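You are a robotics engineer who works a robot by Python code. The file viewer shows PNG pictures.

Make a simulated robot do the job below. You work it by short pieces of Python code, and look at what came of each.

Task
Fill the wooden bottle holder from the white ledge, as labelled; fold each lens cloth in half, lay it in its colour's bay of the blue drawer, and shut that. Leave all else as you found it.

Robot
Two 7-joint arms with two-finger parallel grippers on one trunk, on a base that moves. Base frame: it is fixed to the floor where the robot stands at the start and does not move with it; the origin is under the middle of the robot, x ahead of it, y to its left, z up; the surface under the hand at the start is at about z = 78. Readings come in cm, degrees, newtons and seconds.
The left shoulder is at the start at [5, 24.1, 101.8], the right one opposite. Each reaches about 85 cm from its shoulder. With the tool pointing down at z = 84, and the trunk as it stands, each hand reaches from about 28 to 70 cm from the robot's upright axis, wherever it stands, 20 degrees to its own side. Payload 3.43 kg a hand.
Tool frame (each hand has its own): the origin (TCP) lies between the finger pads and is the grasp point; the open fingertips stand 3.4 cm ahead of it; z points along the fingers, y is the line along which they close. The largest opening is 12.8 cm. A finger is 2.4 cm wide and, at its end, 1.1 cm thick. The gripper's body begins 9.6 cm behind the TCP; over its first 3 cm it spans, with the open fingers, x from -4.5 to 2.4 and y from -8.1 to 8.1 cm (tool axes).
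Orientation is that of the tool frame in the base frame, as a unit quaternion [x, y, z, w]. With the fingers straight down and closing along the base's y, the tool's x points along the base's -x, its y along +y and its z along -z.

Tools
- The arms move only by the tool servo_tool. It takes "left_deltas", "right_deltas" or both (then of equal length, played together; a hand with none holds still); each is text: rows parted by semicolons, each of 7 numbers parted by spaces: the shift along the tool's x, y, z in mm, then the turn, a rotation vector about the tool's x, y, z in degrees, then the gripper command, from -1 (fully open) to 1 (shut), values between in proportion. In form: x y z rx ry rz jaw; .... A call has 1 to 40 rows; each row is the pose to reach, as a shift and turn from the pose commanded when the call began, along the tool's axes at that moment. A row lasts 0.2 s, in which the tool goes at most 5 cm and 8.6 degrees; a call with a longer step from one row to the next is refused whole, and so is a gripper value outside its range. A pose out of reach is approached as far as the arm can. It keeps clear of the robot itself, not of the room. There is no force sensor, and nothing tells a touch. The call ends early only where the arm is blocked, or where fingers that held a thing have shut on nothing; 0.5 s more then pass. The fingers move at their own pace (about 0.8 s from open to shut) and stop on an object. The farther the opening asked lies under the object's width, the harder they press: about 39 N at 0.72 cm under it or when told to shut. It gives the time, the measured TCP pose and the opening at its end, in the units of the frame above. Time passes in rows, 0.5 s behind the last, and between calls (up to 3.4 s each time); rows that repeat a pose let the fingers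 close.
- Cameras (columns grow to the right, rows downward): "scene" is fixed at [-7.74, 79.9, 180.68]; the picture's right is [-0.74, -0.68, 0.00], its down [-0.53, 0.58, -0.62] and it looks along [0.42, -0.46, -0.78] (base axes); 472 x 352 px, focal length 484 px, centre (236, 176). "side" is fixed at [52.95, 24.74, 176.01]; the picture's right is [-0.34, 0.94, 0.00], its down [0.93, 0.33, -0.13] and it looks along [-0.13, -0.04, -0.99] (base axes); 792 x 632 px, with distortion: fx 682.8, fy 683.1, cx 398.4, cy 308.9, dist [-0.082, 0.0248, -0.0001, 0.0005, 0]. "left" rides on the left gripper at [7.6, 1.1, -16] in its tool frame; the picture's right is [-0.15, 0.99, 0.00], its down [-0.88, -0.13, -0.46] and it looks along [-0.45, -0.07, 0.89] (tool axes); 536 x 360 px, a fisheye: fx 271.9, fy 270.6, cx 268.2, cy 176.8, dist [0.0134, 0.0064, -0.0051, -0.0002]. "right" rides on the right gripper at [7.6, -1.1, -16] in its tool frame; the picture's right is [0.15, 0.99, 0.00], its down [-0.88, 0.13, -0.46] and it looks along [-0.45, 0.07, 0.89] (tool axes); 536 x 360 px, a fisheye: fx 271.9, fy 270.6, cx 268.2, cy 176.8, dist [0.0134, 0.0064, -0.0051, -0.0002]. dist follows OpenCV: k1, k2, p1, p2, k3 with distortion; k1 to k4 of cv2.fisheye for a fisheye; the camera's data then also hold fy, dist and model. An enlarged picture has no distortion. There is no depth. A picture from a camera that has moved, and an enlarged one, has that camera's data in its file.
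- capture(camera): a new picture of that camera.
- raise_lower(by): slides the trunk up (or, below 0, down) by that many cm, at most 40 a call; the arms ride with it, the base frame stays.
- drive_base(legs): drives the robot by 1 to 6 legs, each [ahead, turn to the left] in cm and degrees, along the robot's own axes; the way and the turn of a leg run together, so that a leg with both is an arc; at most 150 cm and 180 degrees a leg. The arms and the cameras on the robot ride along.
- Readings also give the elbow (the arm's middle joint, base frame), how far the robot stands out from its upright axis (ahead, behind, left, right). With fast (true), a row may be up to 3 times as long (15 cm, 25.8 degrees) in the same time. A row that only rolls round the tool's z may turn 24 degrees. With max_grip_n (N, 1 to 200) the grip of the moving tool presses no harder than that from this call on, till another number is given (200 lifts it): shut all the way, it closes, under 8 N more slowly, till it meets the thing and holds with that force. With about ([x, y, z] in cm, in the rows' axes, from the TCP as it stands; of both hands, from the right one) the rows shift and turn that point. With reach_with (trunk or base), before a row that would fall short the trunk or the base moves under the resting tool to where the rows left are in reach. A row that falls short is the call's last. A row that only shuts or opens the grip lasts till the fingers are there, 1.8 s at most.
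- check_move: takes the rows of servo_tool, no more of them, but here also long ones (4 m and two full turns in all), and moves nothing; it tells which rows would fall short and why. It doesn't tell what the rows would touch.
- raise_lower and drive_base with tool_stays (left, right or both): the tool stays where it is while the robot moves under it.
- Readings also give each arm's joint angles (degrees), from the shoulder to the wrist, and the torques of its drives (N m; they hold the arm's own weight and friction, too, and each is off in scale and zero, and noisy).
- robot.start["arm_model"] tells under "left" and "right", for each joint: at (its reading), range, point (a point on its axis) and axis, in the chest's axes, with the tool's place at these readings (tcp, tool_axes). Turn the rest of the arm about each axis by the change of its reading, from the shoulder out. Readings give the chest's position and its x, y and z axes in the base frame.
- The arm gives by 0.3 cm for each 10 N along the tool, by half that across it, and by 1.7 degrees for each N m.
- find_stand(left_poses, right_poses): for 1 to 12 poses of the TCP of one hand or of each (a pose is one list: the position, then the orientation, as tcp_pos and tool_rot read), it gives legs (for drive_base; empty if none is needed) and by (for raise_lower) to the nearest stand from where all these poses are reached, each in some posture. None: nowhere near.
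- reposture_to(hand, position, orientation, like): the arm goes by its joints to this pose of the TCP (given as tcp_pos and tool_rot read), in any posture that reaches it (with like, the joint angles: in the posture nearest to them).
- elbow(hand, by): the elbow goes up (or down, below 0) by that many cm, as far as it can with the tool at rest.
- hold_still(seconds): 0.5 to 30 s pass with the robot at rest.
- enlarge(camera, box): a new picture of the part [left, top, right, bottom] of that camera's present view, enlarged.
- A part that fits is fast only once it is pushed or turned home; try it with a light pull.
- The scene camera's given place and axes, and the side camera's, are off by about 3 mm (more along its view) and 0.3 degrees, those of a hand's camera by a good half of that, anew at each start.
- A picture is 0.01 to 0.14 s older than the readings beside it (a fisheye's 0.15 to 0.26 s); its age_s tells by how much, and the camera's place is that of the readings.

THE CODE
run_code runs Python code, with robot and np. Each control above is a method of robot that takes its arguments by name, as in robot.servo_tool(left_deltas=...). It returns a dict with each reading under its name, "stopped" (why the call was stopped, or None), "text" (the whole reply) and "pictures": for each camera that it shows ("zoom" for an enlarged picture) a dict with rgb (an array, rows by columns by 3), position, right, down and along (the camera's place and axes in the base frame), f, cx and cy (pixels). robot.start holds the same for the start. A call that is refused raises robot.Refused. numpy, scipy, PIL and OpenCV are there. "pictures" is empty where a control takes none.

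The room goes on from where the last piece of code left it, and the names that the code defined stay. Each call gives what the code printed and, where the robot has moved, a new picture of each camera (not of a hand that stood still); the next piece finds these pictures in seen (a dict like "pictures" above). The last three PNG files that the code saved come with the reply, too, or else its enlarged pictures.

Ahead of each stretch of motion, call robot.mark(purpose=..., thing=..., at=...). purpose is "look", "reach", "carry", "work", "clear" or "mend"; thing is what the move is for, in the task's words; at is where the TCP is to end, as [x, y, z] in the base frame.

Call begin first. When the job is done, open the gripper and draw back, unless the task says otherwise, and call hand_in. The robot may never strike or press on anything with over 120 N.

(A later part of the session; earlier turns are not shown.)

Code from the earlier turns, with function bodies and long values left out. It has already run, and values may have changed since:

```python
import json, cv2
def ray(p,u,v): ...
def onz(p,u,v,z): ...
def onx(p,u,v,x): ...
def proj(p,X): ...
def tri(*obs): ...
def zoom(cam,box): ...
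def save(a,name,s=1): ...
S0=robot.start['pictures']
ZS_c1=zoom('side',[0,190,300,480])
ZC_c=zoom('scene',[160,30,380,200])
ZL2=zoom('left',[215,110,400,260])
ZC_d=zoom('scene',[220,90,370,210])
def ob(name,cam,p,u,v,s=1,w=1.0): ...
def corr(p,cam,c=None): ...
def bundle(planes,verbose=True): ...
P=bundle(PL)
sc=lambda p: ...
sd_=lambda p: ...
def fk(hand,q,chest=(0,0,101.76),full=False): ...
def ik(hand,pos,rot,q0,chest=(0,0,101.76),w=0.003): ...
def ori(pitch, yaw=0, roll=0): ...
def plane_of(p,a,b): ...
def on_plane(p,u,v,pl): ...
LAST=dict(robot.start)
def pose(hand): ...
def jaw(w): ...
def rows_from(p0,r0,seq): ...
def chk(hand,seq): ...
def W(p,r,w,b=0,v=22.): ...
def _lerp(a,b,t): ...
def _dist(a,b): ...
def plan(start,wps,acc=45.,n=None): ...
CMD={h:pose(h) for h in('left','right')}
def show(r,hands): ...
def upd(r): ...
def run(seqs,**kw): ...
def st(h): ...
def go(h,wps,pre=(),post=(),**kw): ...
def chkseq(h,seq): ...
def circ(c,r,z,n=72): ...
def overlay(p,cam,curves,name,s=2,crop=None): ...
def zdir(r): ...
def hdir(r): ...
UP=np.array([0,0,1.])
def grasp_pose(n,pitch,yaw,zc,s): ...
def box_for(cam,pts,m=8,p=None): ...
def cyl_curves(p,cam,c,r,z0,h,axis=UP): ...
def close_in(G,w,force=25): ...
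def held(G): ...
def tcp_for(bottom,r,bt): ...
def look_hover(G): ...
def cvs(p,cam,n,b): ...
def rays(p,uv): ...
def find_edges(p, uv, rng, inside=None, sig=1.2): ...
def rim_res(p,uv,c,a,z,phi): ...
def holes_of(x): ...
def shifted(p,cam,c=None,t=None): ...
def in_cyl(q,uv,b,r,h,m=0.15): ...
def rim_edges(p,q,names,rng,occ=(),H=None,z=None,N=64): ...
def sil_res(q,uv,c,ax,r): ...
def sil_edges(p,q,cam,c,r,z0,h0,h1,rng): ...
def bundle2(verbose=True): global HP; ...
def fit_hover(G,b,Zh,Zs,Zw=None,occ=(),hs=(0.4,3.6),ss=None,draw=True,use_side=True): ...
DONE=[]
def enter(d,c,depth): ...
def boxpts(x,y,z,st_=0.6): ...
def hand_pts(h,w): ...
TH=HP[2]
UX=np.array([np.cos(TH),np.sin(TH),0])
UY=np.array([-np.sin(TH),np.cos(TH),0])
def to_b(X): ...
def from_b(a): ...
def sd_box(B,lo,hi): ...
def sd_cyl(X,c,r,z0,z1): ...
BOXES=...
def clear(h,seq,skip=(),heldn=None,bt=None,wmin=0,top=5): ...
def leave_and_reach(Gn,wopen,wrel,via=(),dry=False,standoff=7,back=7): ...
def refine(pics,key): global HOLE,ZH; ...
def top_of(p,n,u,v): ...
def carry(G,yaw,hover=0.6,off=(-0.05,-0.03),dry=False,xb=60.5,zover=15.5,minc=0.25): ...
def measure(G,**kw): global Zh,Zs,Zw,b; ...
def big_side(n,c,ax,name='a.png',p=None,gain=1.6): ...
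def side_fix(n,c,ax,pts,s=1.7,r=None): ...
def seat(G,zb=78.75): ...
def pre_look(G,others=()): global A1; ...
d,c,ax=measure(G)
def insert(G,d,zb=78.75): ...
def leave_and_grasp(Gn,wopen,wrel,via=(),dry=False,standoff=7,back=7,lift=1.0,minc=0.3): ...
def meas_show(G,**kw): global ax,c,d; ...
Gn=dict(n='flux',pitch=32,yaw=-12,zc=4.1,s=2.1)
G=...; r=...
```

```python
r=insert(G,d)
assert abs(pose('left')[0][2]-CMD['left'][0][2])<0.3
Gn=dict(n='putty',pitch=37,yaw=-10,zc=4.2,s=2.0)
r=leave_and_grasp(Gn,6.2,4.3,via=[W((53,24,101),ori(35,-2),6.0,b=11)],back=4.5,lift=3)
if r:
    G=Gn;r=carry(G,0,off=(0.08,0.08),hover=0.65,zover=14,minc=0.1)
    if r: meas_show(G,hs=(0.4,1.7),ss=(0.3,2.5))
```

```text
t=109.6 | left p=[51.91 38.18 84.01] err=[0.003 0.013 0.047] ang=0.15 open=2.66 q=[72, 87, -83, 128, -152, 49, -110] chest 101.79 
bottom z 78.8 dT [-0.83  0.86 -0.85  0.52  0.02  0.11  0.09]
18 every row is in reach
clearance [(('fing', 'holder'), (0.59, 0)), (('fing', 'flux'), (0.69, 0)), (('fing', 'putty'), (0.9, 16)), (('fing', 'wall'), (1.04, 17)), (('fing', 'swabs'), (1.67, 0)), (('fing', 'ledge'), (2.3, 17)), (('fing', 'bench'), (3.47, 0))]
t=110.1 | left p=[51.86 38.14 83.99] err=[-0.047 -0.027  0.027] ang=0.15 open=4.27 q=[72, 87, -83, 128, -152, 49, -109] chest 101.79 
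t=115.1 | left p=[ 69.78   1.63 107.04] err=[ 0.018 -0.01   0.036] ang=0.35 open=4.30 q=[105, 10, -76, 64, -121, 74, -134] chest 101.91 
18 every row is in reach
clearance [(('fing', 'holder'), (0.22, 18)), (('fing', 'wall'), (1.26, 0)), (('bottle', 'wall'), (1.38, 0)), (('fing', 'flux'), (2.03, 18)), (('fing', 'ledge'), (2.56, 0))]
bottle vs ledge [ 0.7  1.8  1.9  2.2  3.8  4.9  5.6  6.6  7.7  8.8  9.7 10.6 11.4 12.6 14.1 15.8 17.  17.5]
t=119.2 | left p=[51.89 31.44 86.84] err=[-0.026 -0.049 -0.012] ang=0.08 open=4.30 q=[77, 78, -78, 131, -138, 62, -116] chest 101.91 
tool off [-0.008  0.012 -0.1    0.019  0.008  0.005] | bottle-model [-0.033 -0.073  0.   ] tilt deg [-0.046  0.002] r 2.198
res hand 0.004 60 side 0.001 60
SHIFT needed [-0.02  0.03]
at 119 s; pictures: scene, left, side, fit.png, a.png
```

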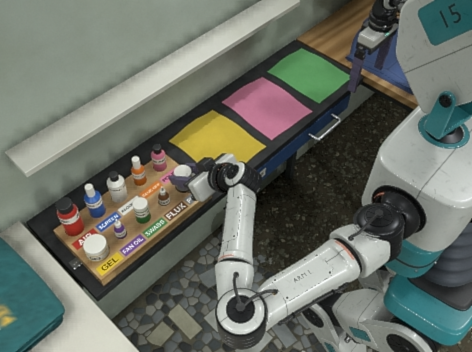

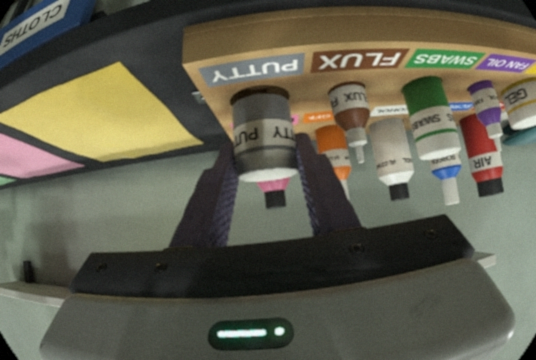

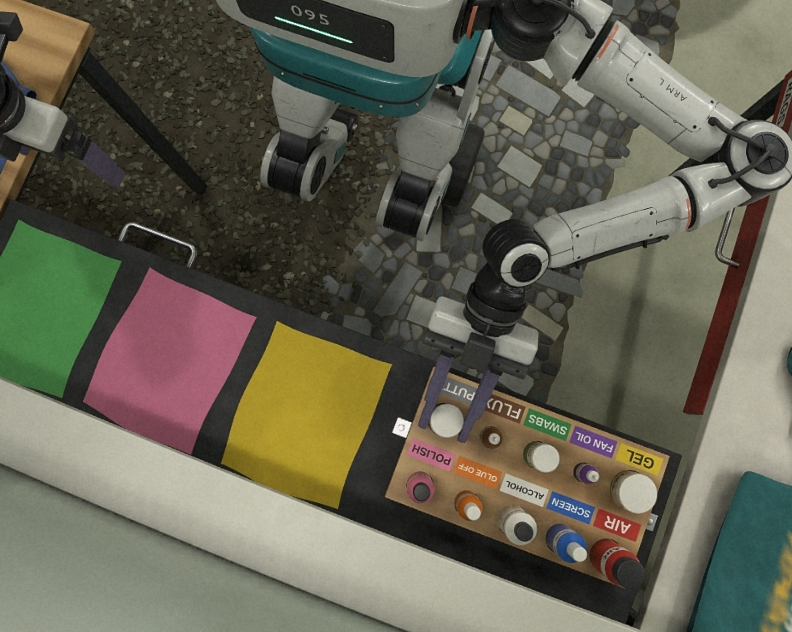

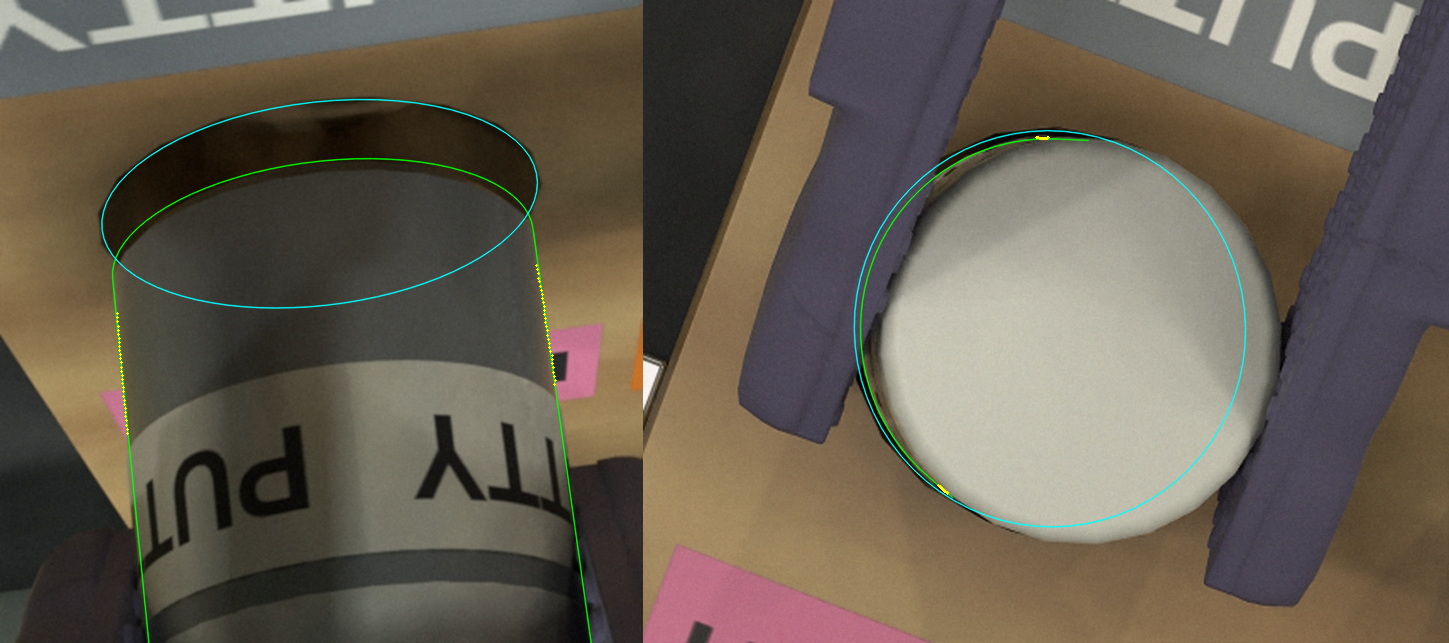

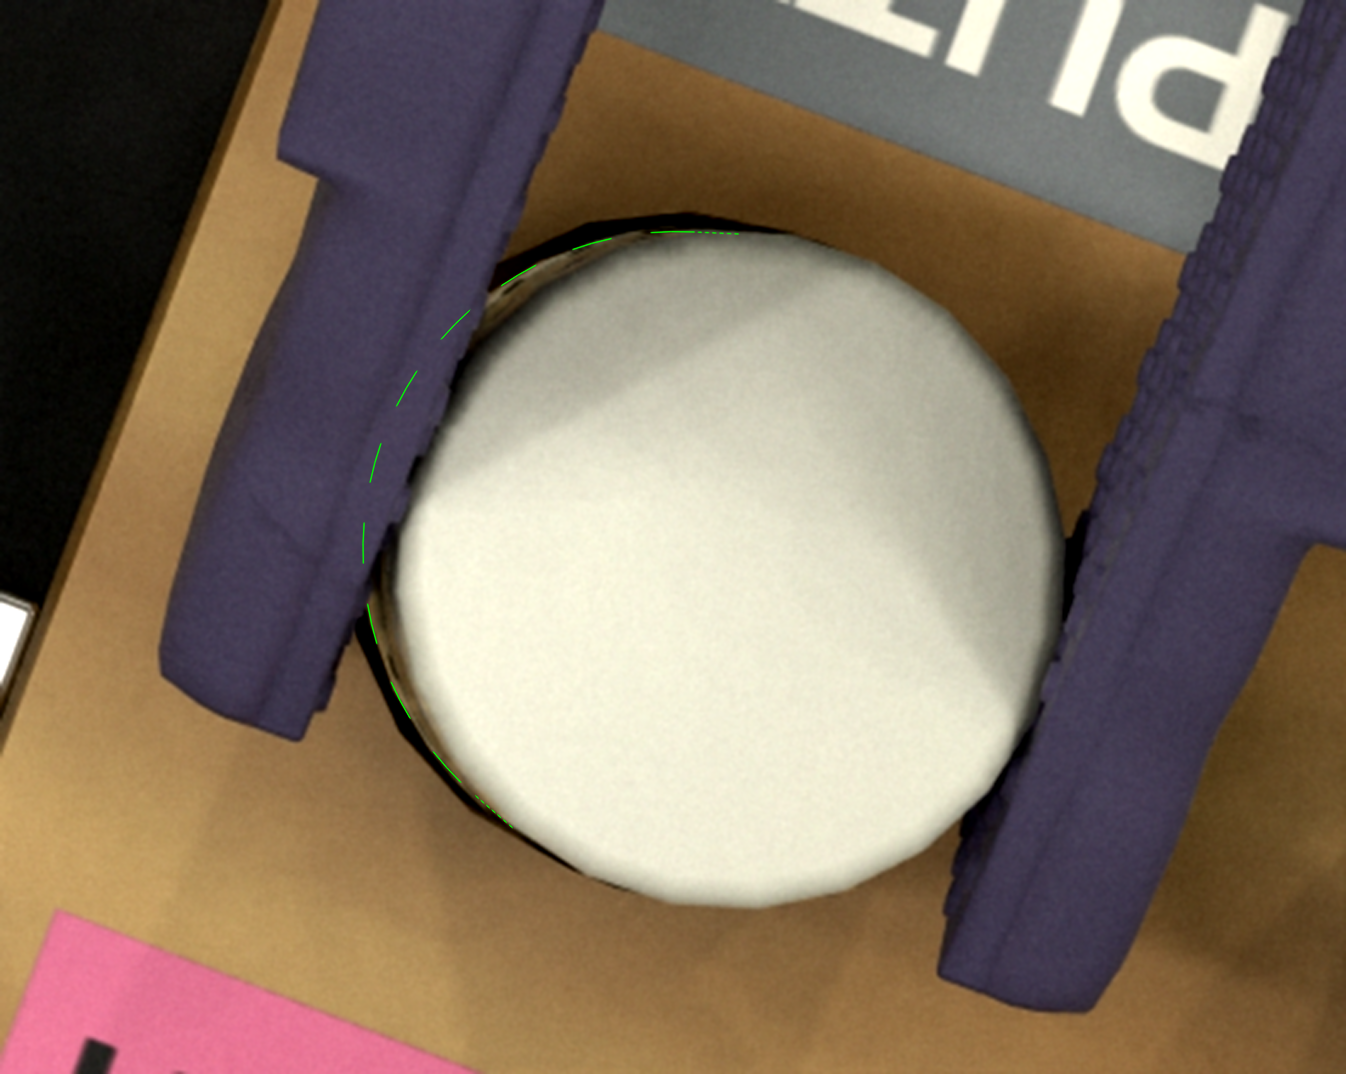

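```python
r=insert(G,d)
cl=lambda p:corr(p,'left');cr=lambda p:corr(p,'right')
H1=zoom('side',[100,200,220,290]);H2=zoom('scene',[295,100,355,150]);H3=zoom('right',[260,110,380,170])
save(H1['rgb'],'a.png');save(H2['rgb'],'b.png',2);save(H3['rgb'],'c.png',1.5)
```

```text
t=120.9 | left p=[51.92 31.5  84.24] err=[ 0.023 -0.019  0.086] ang=0.08 open=4.30 q=[73, 78, -80, 130, -144, 59, -113] chest 101.91 
bottom z 78.84 dT [-0.35  1.3  -0.36  1.35  0.35  0.2  -0.06]
at 121 s; pictures: scene, left, side, a.png, b.png, c.png
```

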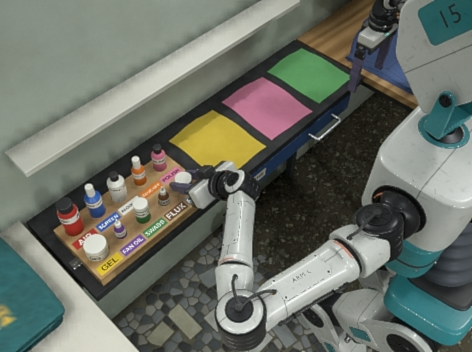

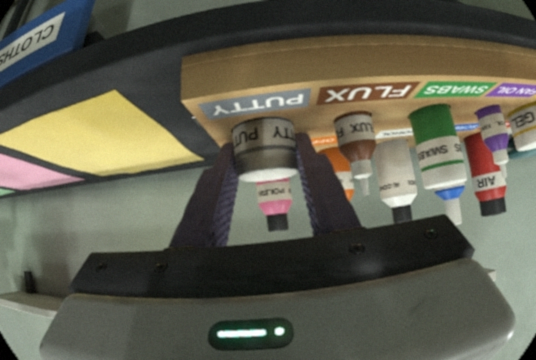

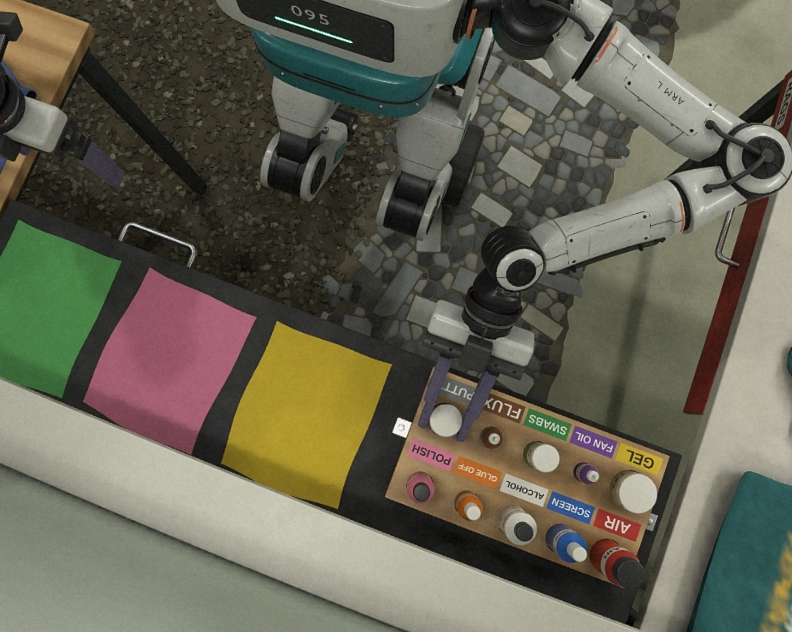

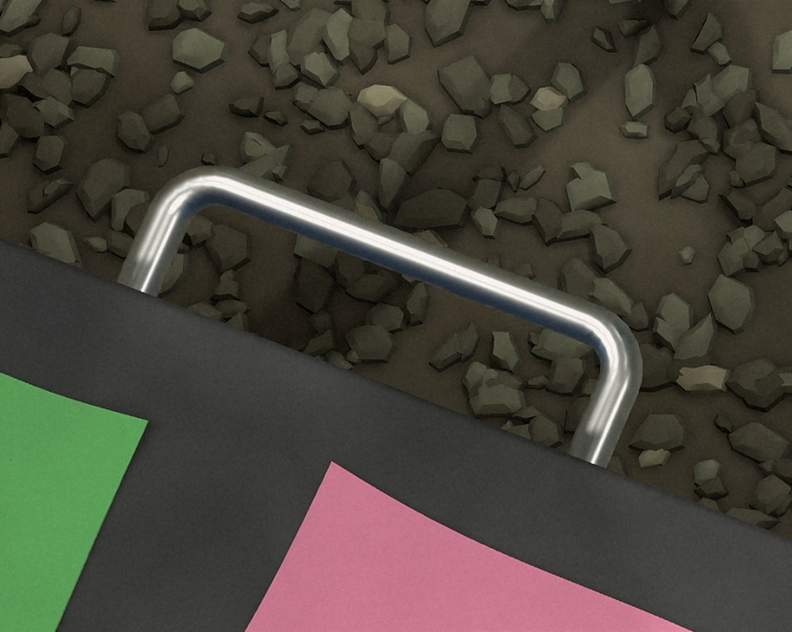

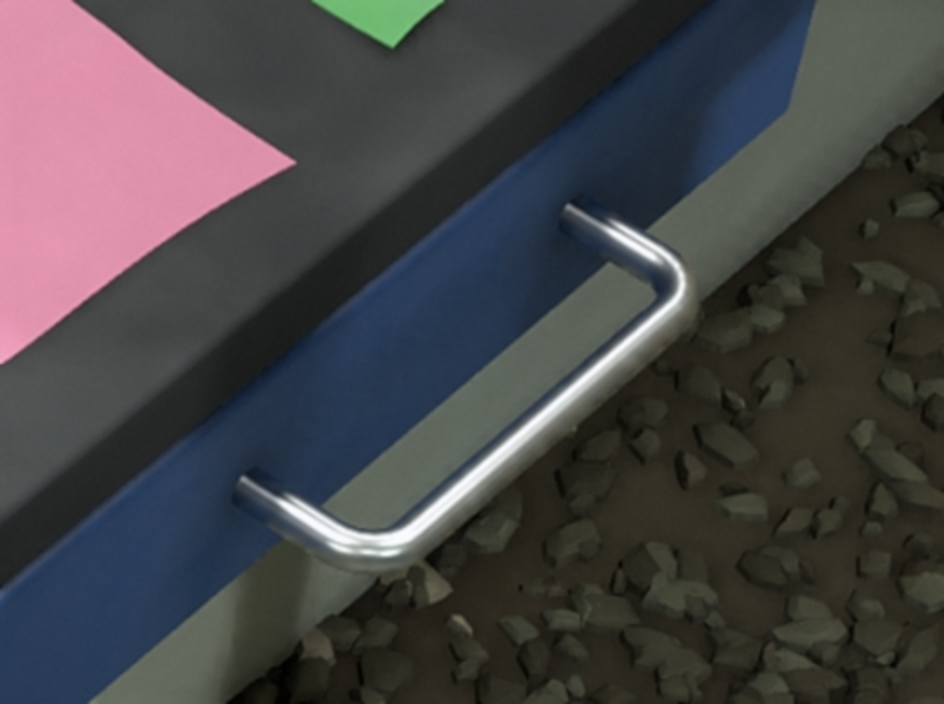

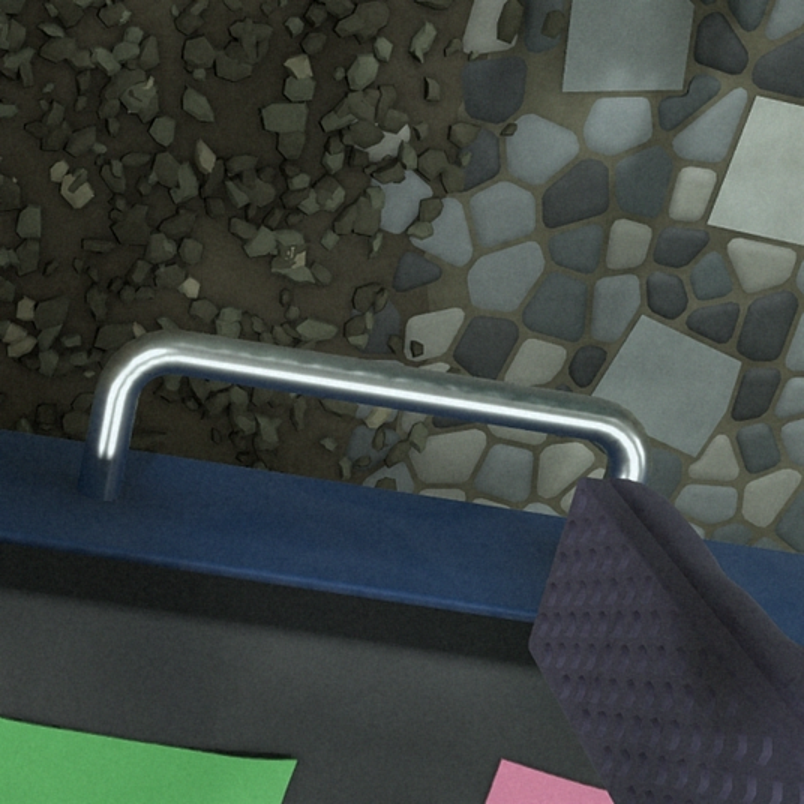

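```python
hr=tri((sd_(H1),190,178),(sc(H2),700/2,283/2),(cr(H3),120/1.5,350/1.5));hl=tri((sd_(H1),637,340),(sc(H2),372/2,570/2),(cr(H3),645/1.5,425/1.5))
print(hr,hl,to_b(hr[0]),to_b(hl[0]))
ft=tri((sc(H2),578/2,214/2),(cr(H3),100/1.5,487/1.5));print('foot',ft,to_b(ft[0]))
fx=to_b(ft[0])[0];pl=(from_b([fx,0,0]),UX)
print('bottom right',to_b(on_plane(sc(H2),787/2,108/2,pl)),'top edge',to_b(on_plane(sc(H2),0,595/2,pl)),'table edge top',to_b(on_plane(sc(H2),0,525/2,pl)))
print('left end',to_b(on_plane(sc(ZC_d),127/2,655/2,pl)),to_b(on_plane(cl(ZL2),657/2,94/2,pl)))
print('table edge',to_b(onz(sd_(H1),0,240,77.85)),to_b(onz(sd_(H1),791,540,77.85)))
print('bar dia',np.linalg.norm(onz(sd_(H1),420,232,hr[0][2])-onz(sd_(H1),404,275,hr[0][2])))
for n in P:
    if n[:2] in('g_','p_','y_'): print(n,to_b(P[n]))
print(to_b(onz(sd_(ZS_c1),173,451,77.9)),to_b(onz(sd_(ZS_c1),219,458,77.9)),to_b(onz(sc(ZC_c),272/2,299/2,77.9)))
B1=zoom('side',[200,0,520,250]);B2=zoom('scene',[280,130,472,352])
```

```text
(array([ 41.578, -25.521,  71.694]), [0.14, 0.09, 0.06]) (array([ 41.661, -13.393,  71.684]), [0.07, 0.09, 0.03]) [ 42.057 -24.723  71.694] [ 41.909 -12.596  71.684]
foot (array([ 44.889, -25.512,  71.766]), [0.0, 0.0]) [ 45.368 -24.651  71.766]
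bottom right [ 45.368 -33.783  68.935] top edge [45.368 -3.264 75.494] table edge top [45.368 -2.884 77.919]
left end [45.368 20.406 69.036] [45.368 19.925 69.228]
table edge [ 45.599 -25.13   77.85 ] [45.565 -5.248 77.85 ]
bar dia 1.1371853387879327
g_nl [ 48.327 -20.098  77.992]
g_nr [ 48.122 -37.953  77.943]
p_nl [48.793  2.029 78.001]
p_nr [ 47.651 -15.814  77.918]
y_fl [69.836 23.03  77.954]
y_fr [69.97   5.144 77.951]
y_nl [48.114 22.809 77.933]
y_nr [48.236  4.962 77.947]
[ 70.012 -20.273  77.9  ] [ 69.331 -17.178  77.9  ] [70.535  0.651 77.9  ]
at 121 s; pictures: 205_zoom.png, 206_zoom.png
```

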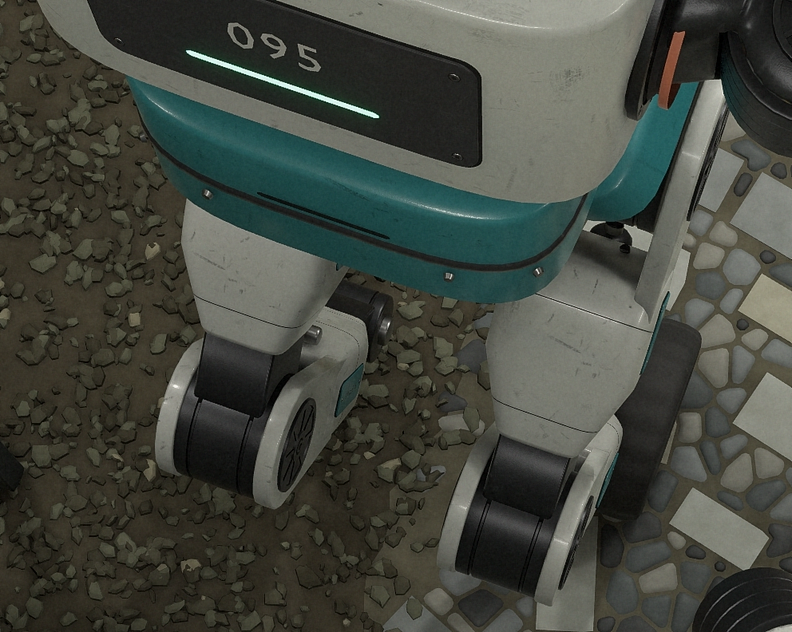

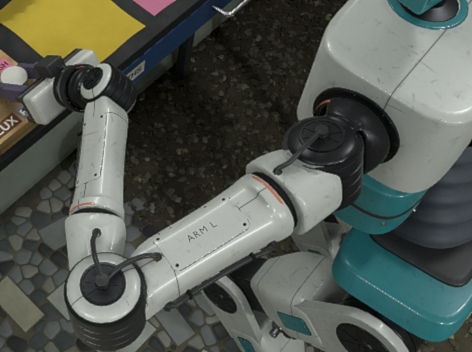

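```python
HND=from_b([42.0,-18.65,71.7]);print(HND);THD=np.degrees(TH)
for tilt in(0,15,30,40):
    r_=ori(90+tilt,-90+THD);g=HND-1.6*zdir(r_)
    seq=[(g+UP*10,r_,3.0),(g,r_,3.0)]+[(g-UX*k,r_,0) for k in range(10,28,2)]
    print(tilt,chkseq('right',seq))
qr=np.array(LAST['right_joint angles'])
for k in(0,10,20,24):
    r_=ori(120,-90);q,e=ik('right',HND-1.6*zdir(r_)-UX*k,r_,qr+[0,0,0,0,0,0,90]);print(k,q.round(0),e.round(2),[x.round(0) for x in fk('right',q,full=True)[2][3:6:2]])
print(onz(sd_(S0['side']),93,27,79),onz(sd_(S0['side']),0,205,79))
```

```text
[ 41.637 -19.448  71.7  ]
0 right hand would fall short: row 6, 7, 8, 9, 10, 11 (row 6: joint 4 at its end (1 is at the shoulder); short by 1.0 cm and 0.0 degrees; no clear posture reaches the last pose from here; it does with the base -10.0 cm ahead and 0.0 to the left and the trunk moved by -15.0; with reach_with the robot looks for a place from which the rows are in reach)
15 right hand would fall short: row 6, 7, 8, 9, 10, 11 (row 6: joint 4 at its end (1 is at the shoulder); short by 1.4 cm and 0.0 degrees; no clear posture reaches the last pose from here; it does with the base -10.0 cm ahead and 0.0 to the left and the trunk moved by 15.0; it does with the tool turned by [1.0, 29.0, 8.0] degrees about the base axes; with reach_with the robot looks for a place from which the rows are in reach)
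30 right hand would fall short: row 7, 8, 9, 10, 11 (row 7: joint 4 at its end (1 is at the shoulder); short by 1.2 cm and 0.0 degrees; no clear posture reaches the last pose from here; it does with the base -10.0 cm ahead and 0.0 to the left; it does with the tool turned by [0.0, 26.0, 15.0] degrees about the base axes; with reach_with the robot looks for a place from which the rows are in reach)
40 right hand would fall short: row 9, 10, 11 (row 9: joint 4 at its end (1 is at the shoulder); short by 2.1 cm and 0.0 degrees; no clear posture reaches the last pose from here; it does with the base -10.0 cm ahead and 0.0 to the left; it does with the tool turned by [0.0, 11.0, 10.0] degrees about the base axes; with reach_with the robot looks for a place from which the rows are in reach)
0 [ 64.  65. -74. 110. -79.  67. -52.] 0.0 [array([ 19., -51.,  96.]), array([ 42., -32.,  94.])]
10 [ 67.  79. -83. 131. -83.  58. -45.] 0.0 [array([ 12., -54.,  99.]), array([ 32., -32.,  94.])]
20 [ 70.  91. -95. 141. -80.  53. -52.] 2.43 [array([  6., -55., 101.]), array([ 25., -33.,  92.])]
24 [  72.   96. -103.  141.  -74.   52.  -63.] 4.33 [array([  4., -55., 102.]), array([ 23., -35.,  90.])]
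[ 15.107 -40.095  79.   ] [ 46.338 -41.879  79.   ]
at 121 s; pictures: scene, side
```

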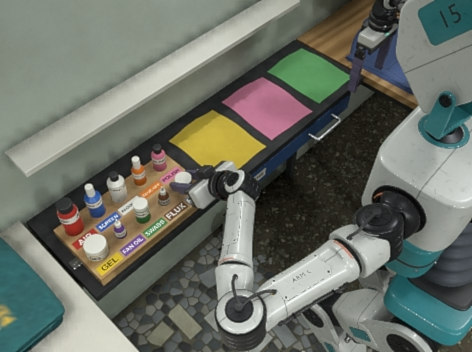

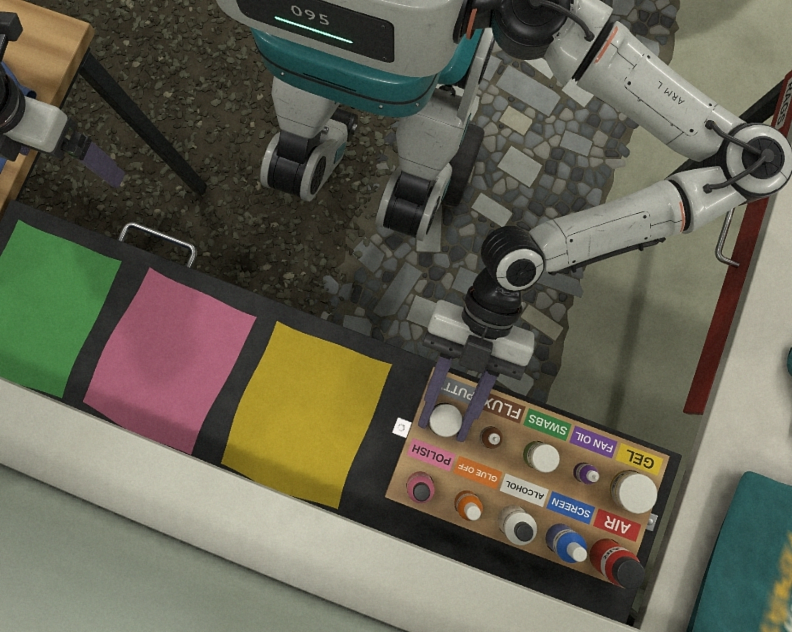

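```python
print(LAST['clock'],pose('left')[0],LAST['left_opening'],DONE)
p,q=CMD['left']
robot.mark(purpose='clear',thing='PUTTY bottle',at=(p+UP*13).round(1).tolist())
run({'left':[(p,q,5.9)]})
assert LAST['left_opening']>5.5
r=robot.raise_lower(by=13);upd(r);print(r['text'])
for h in('left','right'):
    print(h,pose(h)[0]-(CMD[h][0]+UP*13));CMD[h]=pose(h)
for tilt in(15,22,30):
    r_=ori(90+tilt,-90+THD);g=HND-1.6*zdir(r_)
    seq=[(g+UP*10,r_,3.0),(g,r_,3.0)]+[(g-UX*k,r_,0) for k in range(10,28,2)]
    print(tilt,chkseq('right',seq))
```

```text
120.9 [51.92 31.5  84.24] 4.3 ['air', 'screen', 'alc', 'glue', 'polish', 'swabs', 'gel', 'fan', 'flux', 'putty']
t=121.4 | left p=[51.84 31.56 84.11] err=[-0.057  0.041 -0.044] ang=0.08 open=5.88 q=[73, 78, -80, 130, -144, 59, -113] chest 101.9 
clock: 123.5
left_tcp_pos: [51.88, 31.5, 97.07]
left_tool_rot: [0.0, 0.895, 0.0, 0.447]
left_opening: 5.88
left_joint angles: [74.8, 78.0, -81.7, 130.5, -144.5, 58.8, -112.2]
left_joint torques: [6.93, 1.95, 5.67, 1.47, -0.6, -0.62, -0.08]
left_elbow: [13.2, 54.0, 113.0]
right_tcp_pos: [38.17, -27.57, 105.63]
right_tool_rot: [0.002, 1.0, 0.0, 0.0]
right_opening: 12.79
right_joint angles: [95.1, 59.7, -68.0, 114.8, -75.8, 112.6, -121.5]
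right_joint torques: [10.45, -1.55, 7.01, -2.08, 0.3, 0.24, 0.0]
right_elbow: [22.1, -50.0, 117.2]
trunk travel left (down, up): [-31.9, 8.2]
robot x, y, heading: [0.0, -0.41, -0.3]
stands out: [55.0, 28.0, 60.0, 57.0]
chest position: [0.01, -0.0, 114.97]
chest axes: [[1.0, 0.0, -0.0001], [0.0, 1.0, 0.0], [0.0001, 0.0, 1.0]]
left [-0.017 -0.019 -0.084]
right [ 0.   -0.02 -0.05]
15 right hand would fall short: row 10, 11 (row 10: the arm would meet the robot's body; short by 0.6 cm and 0.0 degrees; no clear posture reaches the last pose from here; it does with the base -10.0 cm ahead and 0.0 to the left; it does with the tool turned by [-10.0, 10.0, 3.0] degrees about the base axes; with reach_with the robot looks for a place from which the rows are in reach)
22 right hand would fall short: row 10, 11 (row 10: the arm would meet the robot's body; short by 0.6 cm and 0.0 degrees; no clear posture reaches the last pose from here; it does with the base -10.0 cm ahead and 0.0 to the left; it does with the tool turned by [0.0, 14.0, 6.0] degrees about the base axes; with reach_with the robot looks for a place from which the rows are in reach)
30 right hand would fall short: row 10, 11 (row 10: the arm would meet the robot's body; short by 0.6 cm and 0.0 degrees; no clear posture reaches the last pose from here; it does with the base -10.0 cm ahead and 0.0 to the left; it does with the tool turned by [0.0, 13.0, 7.0] degrees about the base axes; with reach_with the robot looks for a place from which the rows are in reach)
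at 123 s; pictures: scene, right, left, side
```

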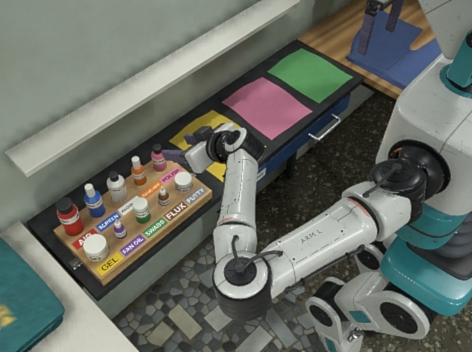

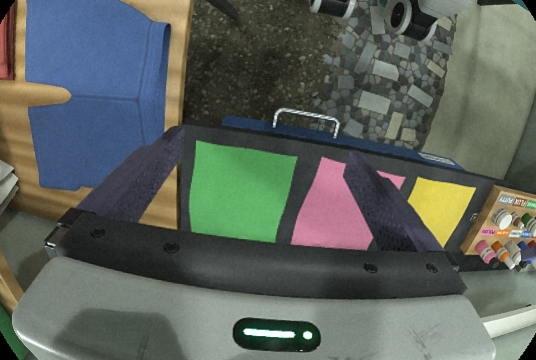

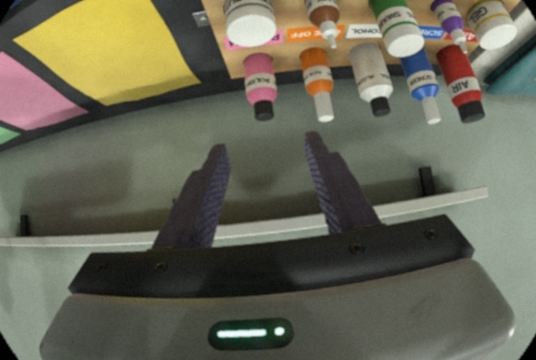

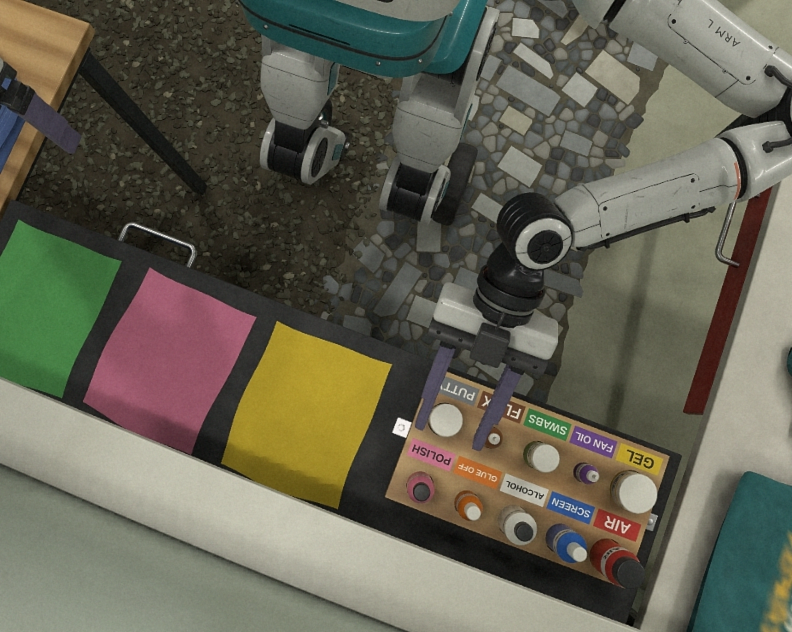

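```python
RH=ori(110,-90+THD);gH=HND-1.6*zdir(RH)-0.25*UX
wps=[W(gH-zdir(RH)*11-UX*1.0,RH,2.7,b=5),W(gH,RH,2.7,v=10)]
seq=plan(st('right'),wps);print(len(seq),chkseq('right',seq))
BOXES['bench']=((45.5,-40.2,75.4),(75,65.5,77.9));BOXES['dfront']=((45.35,-33.8,68.9),(47,20.3,75.5))
c_=clear('right',seq);assert c_>0.3
robot.mark(purpose='reach',thing='blue drawer',at=gH.round(1).tolist())
r=run({'right':seq})
Z=zoom('right',[190,90,350,220]);Z2=zoom('scene',[290,80,370,150])
```

```text
19 every row is in reach
clearance [(('fing', 'dfront'), (0.55, 18)), (('fing', 'bench'), (0.7, 18)), (('body', 'bench'), (2.79, 18)), (('body', 'dfront'), (5.19, 18)), (('cam', 'bench'), (10.87, 18))]
t=127.5 | right p=[ 41.39 -19.99  73.28] err=[ 0.014 -0.     0.076] ang=0.32 open=2.81 q=[64, 56, -92, 103, -96, 55, -45] chest 114.85
at 128 s; pictures: scene, right, side, 220_zoom.png, 221_zoom.png
```

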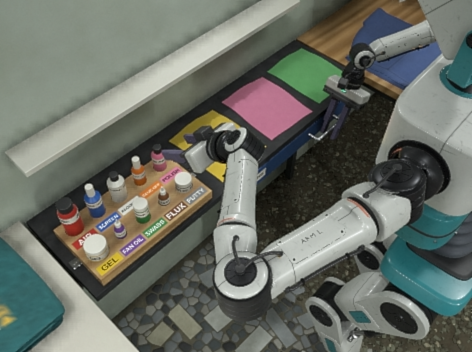

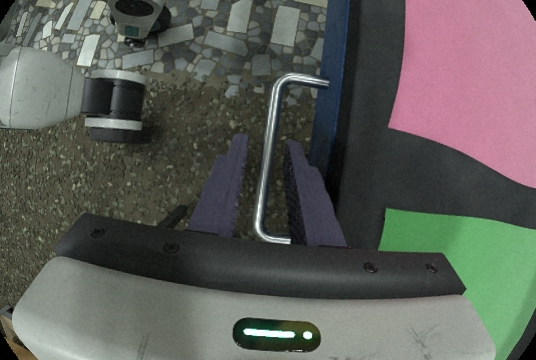

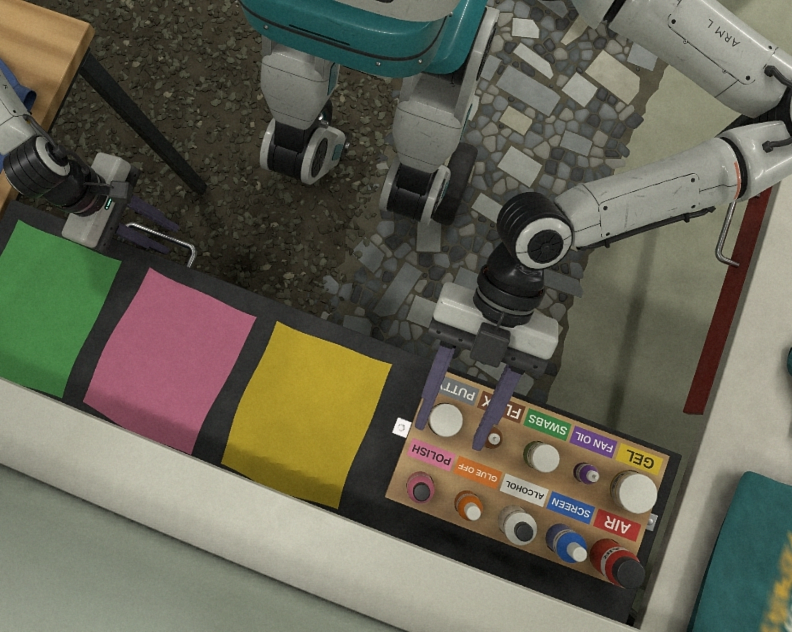

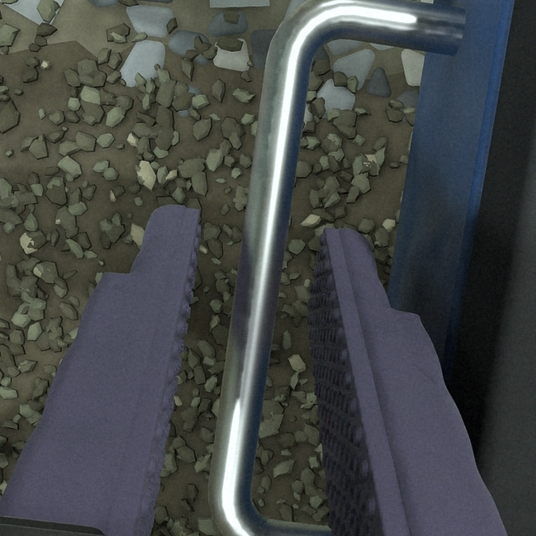

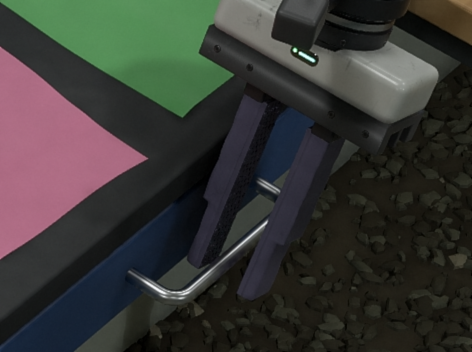

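```python
robot.mark(purpose='work',thing='blue drawer',at=(gH-UX*14).round(1).tolist())
seq=[(gH,RH,0)]+plan((gH,RH,0),[W(gH-UX*14,RH,0,v=9)],acc=20)
r=run({'right':seq},max_grip_n=35)
D1=zoom('side',[20,100,420,380]);D2=zoom('scene',[230,90,400,240])
```

```text
t=131.1 | right p=[ 27.46 -19.7   73.27] err=[0.081 0.023 0.066] ang=0.88 open=0.96 q=[56, 70, -98, 130, -118, 51, -26] chest 114.79
at 131 s; pictures: scene, right, side, 224_zoom.png, 225_zoom.png
```

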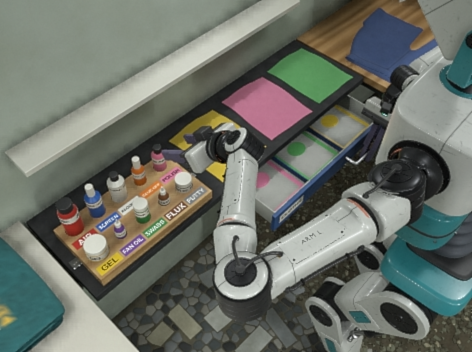

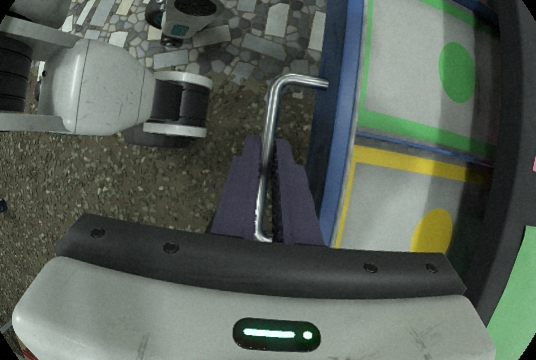

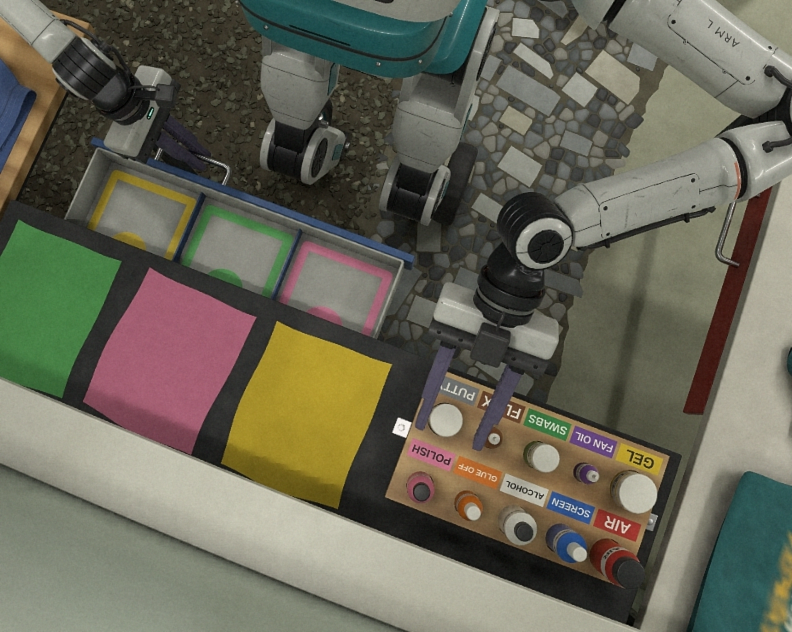

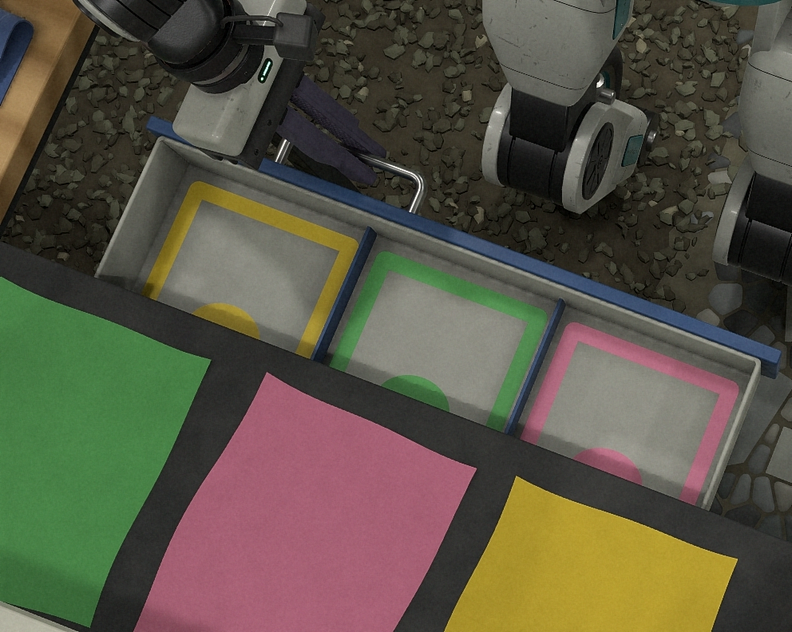

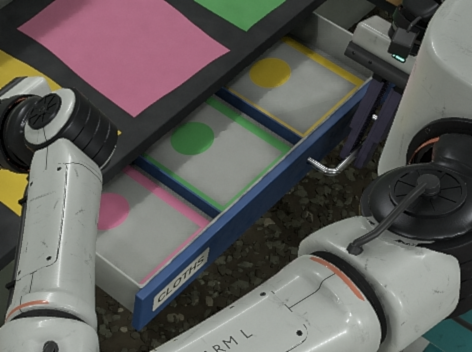

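```python
s1,s2=sd_(D1),sc(D2)
RP=seen['right'] if 'right' in seen else None
g=tri((s1,414,408),(s2,192,138),(cr(RP),458,72));print('green dot',to_b(g[0]),g[1])
g=tri((s1,226,335),(s2,268,72));print('yellow dot',to_b(g[0]),g[1])
g=tri((s1,757,359),(s2,135,288));print('box corner top left',to_b(g[0]),g[1])
g=tri((s1,161,139),(s2,371,77));print('box corner top right',to_b(g[0]),g[1])
g=tri((s1,371,229),(s2,303,137));print('divider1 top',to_b(g[0]),g[1])
g=tri((s1,560,301),(s2,221,207));print('divider2 top',to_b(g[0]),g[1])
ZF=69.8
for n,uv in dict(y_fr=(192,180),y_fl=(359,241),g_fr=(380,249),g_fl=(548,313),p_fr=(568,320),p_fl=(739,384)).items(): print(n,to_b(onz(s1,*uv,ZF)))
Z=zoom('scene',[300,95,380,160]);Z2=zoom('right',[330,0,520,240])
```

```text
green dot [45.659 -7.007 69.145] [0.1, 0.18, 0.12]
yellow dot [ 45.621 -23.503  69.965] [0.07, 0.07]
box corner top left [33.043 18.904 74.54 ] [0.51, 0.51]
box corner top right [ 33.512 -32.72   71.917] [1.76, 1.76]
divider1 top [ 33.7   -14.503  72.995] [0.27, 0.27]
divider2 top [33.9    2.218 73.465] [0.31, 0.31]
y_fr [ 34.384 -31.745  69.8  ]
y_fl [ 34.244 -16.515  69.8  ]
g_fr [ 34.252 -14.603  69.8  ]
g_fl [34.321  0.579 69.8  ]
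p_fr [34.281  2.353 69.8  ]
p_fl [34.26  17.539 69.8  ]
at 131 s; pictures: 227_zoom.png, 228_zoom.png
```

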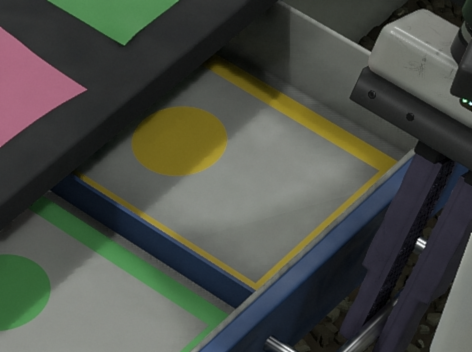

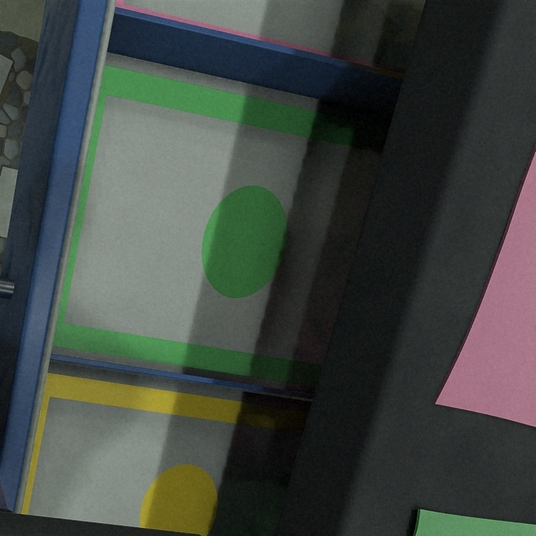

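```python
robot.mark(purpose='work',thing='blue drawer',at=(gH-UX*22.3).round(1).tolist())
for k in(18.0,19.5,20.9,22.3):
    r=go('right',[W(gH-UX*k,RH,0,v=6)],max_grip_n=15)
    e=(pose('right')[0]-CMD['right'][0])@UX
    if e>0.22 or LAST['right_opening']>1.3: print('stop felt at',k,e);break
D1=zoom('side',[20,60,440,380]);D2=zoom('scene',[230,90,400,240])
```

```text
t=132.3 | right p=[ 23.43 -19.63  73.26] err=[0.05  0.017 0.056] ang=0.70 open=0.98 q=[52, 73, -100, 136, -126, 50, -21] chest 114.79 
t=133.2 | right p=[ 21.9  -19.61  73.26] err=[0.02  0.008 0.056] ang=0.70 open=0.98 q=[50, 74, -100, 138, -130, 50, -19] chest 114.79 
t=134.1 | right p=[ 20.48 -19.58  73.26] err=[-0.     0.011  0.056] ang=0.70 open=0.98 q=[48, 75, -101, 140, -133, 49, -17] chest 114.79 
t=134.9 | right p=[ 19.09 -19.56  73.26] err=[0.01  0.005 0.056] ang=0.70 open=0.98 q=[47, 76, -102, 141, -136, 49, -15] chest 114.79
at 135 s; pictures: scene, right, side, 233_zoom.png, 234_zoom.png
```

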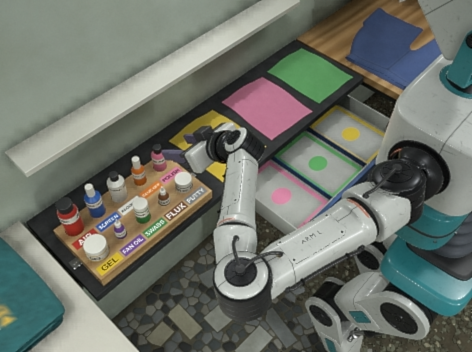

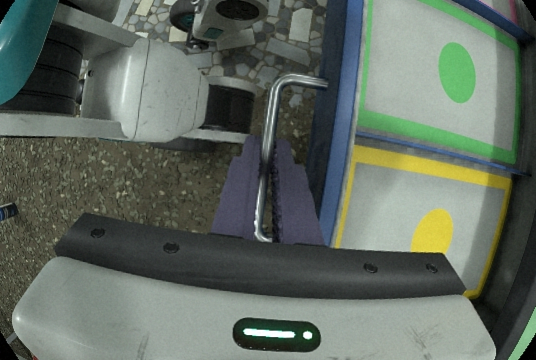

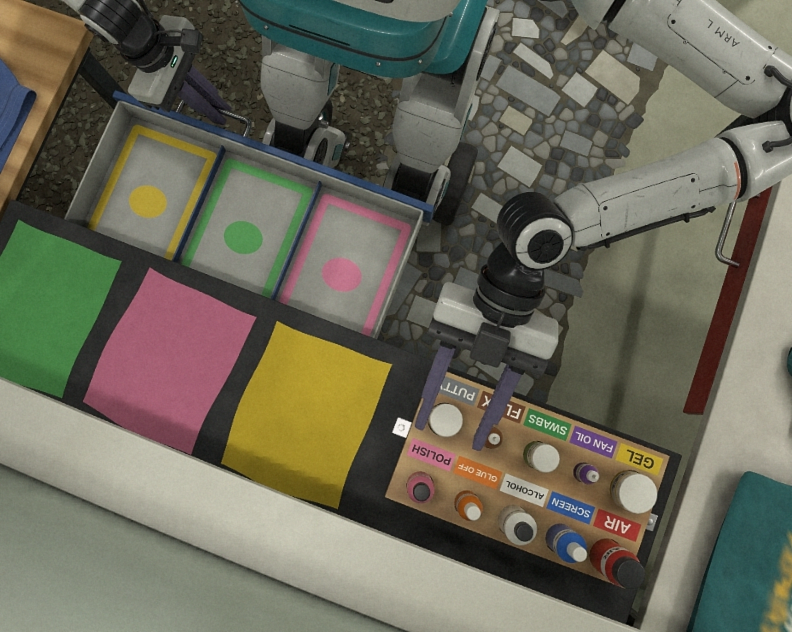

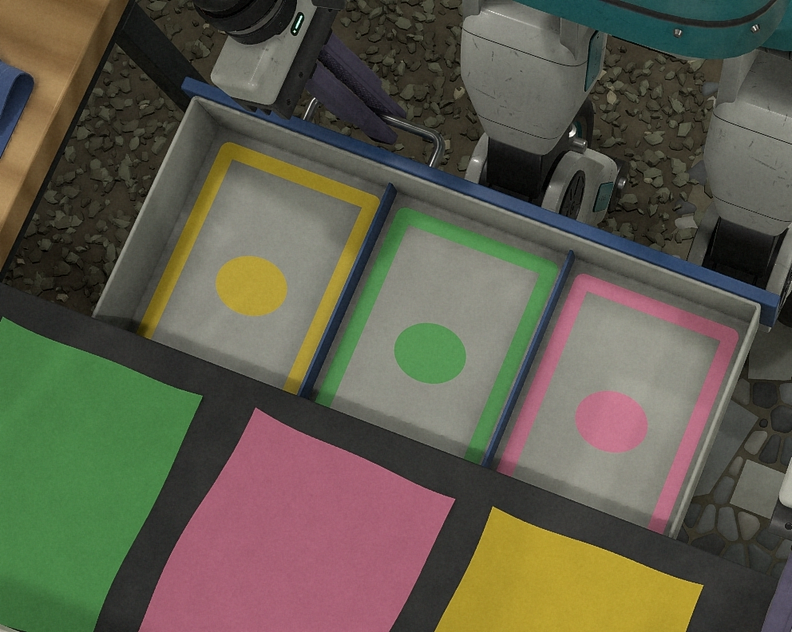

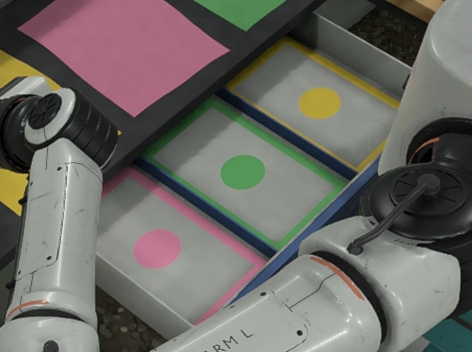

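```python
s1,s2=sd_(D1),sc(D2);RP=seen['right']
for n,o in dict(yellow=[(s1,251,286),(s2,319.5,103)],green=[(s1,430,353),(s2,243,172),(cr(RP),457.5,72.5)],pink=[(s1,611.5,421.5),(s2,158,249)]).items():
    g=tri(*o);print(n,to_b(g[0]),g[1])
ZF=69.4
for n,uv in dict(y_fr=(225,140),y_fl=(380,198),g_fr=(401,206),g_fl=(559,266),p_fr=(578,272),p_fl=(739,331)).items(): print(n,to_b(onz(s1,*uv,ZF)))
# divider and wall tops: planes through the side camera and scene rays
for n,(a,b_,uv) in dict(div1=((391,186),(305,395),(300,138)),div2=((571,253),(488,462),(200,195)),wallR=((195,98),(95,314),(380,55)),wallL=((760,303),(680,535),(150,290))).items():
    print(n,to_b(on_plane(s2,*uv,plane_of(s1,a,b_))))
print('front wall inner top',to_b(onz(s1,480,210,74.5)))
def ortho(p,cam,a0,a1,b0,b1,z,ppc=20):
    A,B=np.meshgrid(np.arange(a1,a0,-1/ppc),np.arange(b1,b0,-1/ppc),indexing='ij');X=A[...,None]*UX+B[...,None]*UY+z*UP
    uv=(proj(corr(p,cam),X.reshape(-1,3))-.5).reshape(*A.shape,2).astype(np.float32)
    im=cv2.remap(p['rgb'],uv[...,0],uv[...,1],cv2.INTER_CUBIC)
    for a in range(int(np.ceil(a0/5))*5,int(a1),5):
        y=int((a1-a)*ppc);cv2.line(im,(0,y),(12,y),(255,255,255),1);cv2.putText(im,str(a),(14,y+4),0,.4,(255,255,255),1)
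    for b_ in range(int(np.ceil(b0/5))*5,int(b1),5):
        x=int((b1-b_)*ppc);cv2.line(im,(x,0),(x,12),(255,255,255),1);cv2.putText(im,str(b_),(x-10,26),0,.4,(255,255,255),1)
    return im
ZCc=zoom('scene',[215,35,365,150])
save(np.hstack([ortho(ZCc,'scene',44,74,-42,6,77.95,16),ortho(ZS_c1,'side',44,74,-42,6,77.95,16)]),'a.png')
Z=zoom('side',[470,170,600,300]);print([x.round(1) for x in fk('left',LAST['left_joint angles'],LAST['chest position'],True)[2]])
wz=fk('left',LAST['left_joint angles'],LAST['chest position'],True)[2][5]
overlay(Z,'side',[(circ(wz,r_,wz[2]),(0,255,0)) for r_ in(4,5,6,7)],'b.png',1)
```

```text
yellow [ 37.345 -24.209  69.261] [0.05, 0.05]
green [37.257 -7.15  69.079] [0.03, 0.11, 0.12]
pink [37.253  9.986 69.173] [0.01, 0.01]
y_fr [ 25.781 -31.817  69.4  ]
y_fl [ 25.816 -16.698  69.4  ]
g_fr [ 25.833 -14.659  69.4  ]
g_fl [25.942  0.553 69.4  ]
p_fr [25.852  2.327 69.4  ]
p_fl [25.782 17.527 69.4  ]
div1 [ 34.672 -15.283  71.299]
div2 [37.624  1.888 72.174]
wallR [ 35.074 -33.829  73.123]
wallL [31.472 19.048 75.713]
front wall inner top [25.053 -6.337 74.5  ]
[array([  5. ,  17.7, 114.8]), array([  5. ,  24.1, 114.8]), array([  6.9,  33.2, 114.3]), array([ 13.1,  54. , 112.9]), array([ 20.5,  47.7, 112.3]), array([ 33. ,  31.5, 111.3]), array([ 37.4,  31.5, 108. ])]
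at 135 s; pictures: a.png, b.png
```

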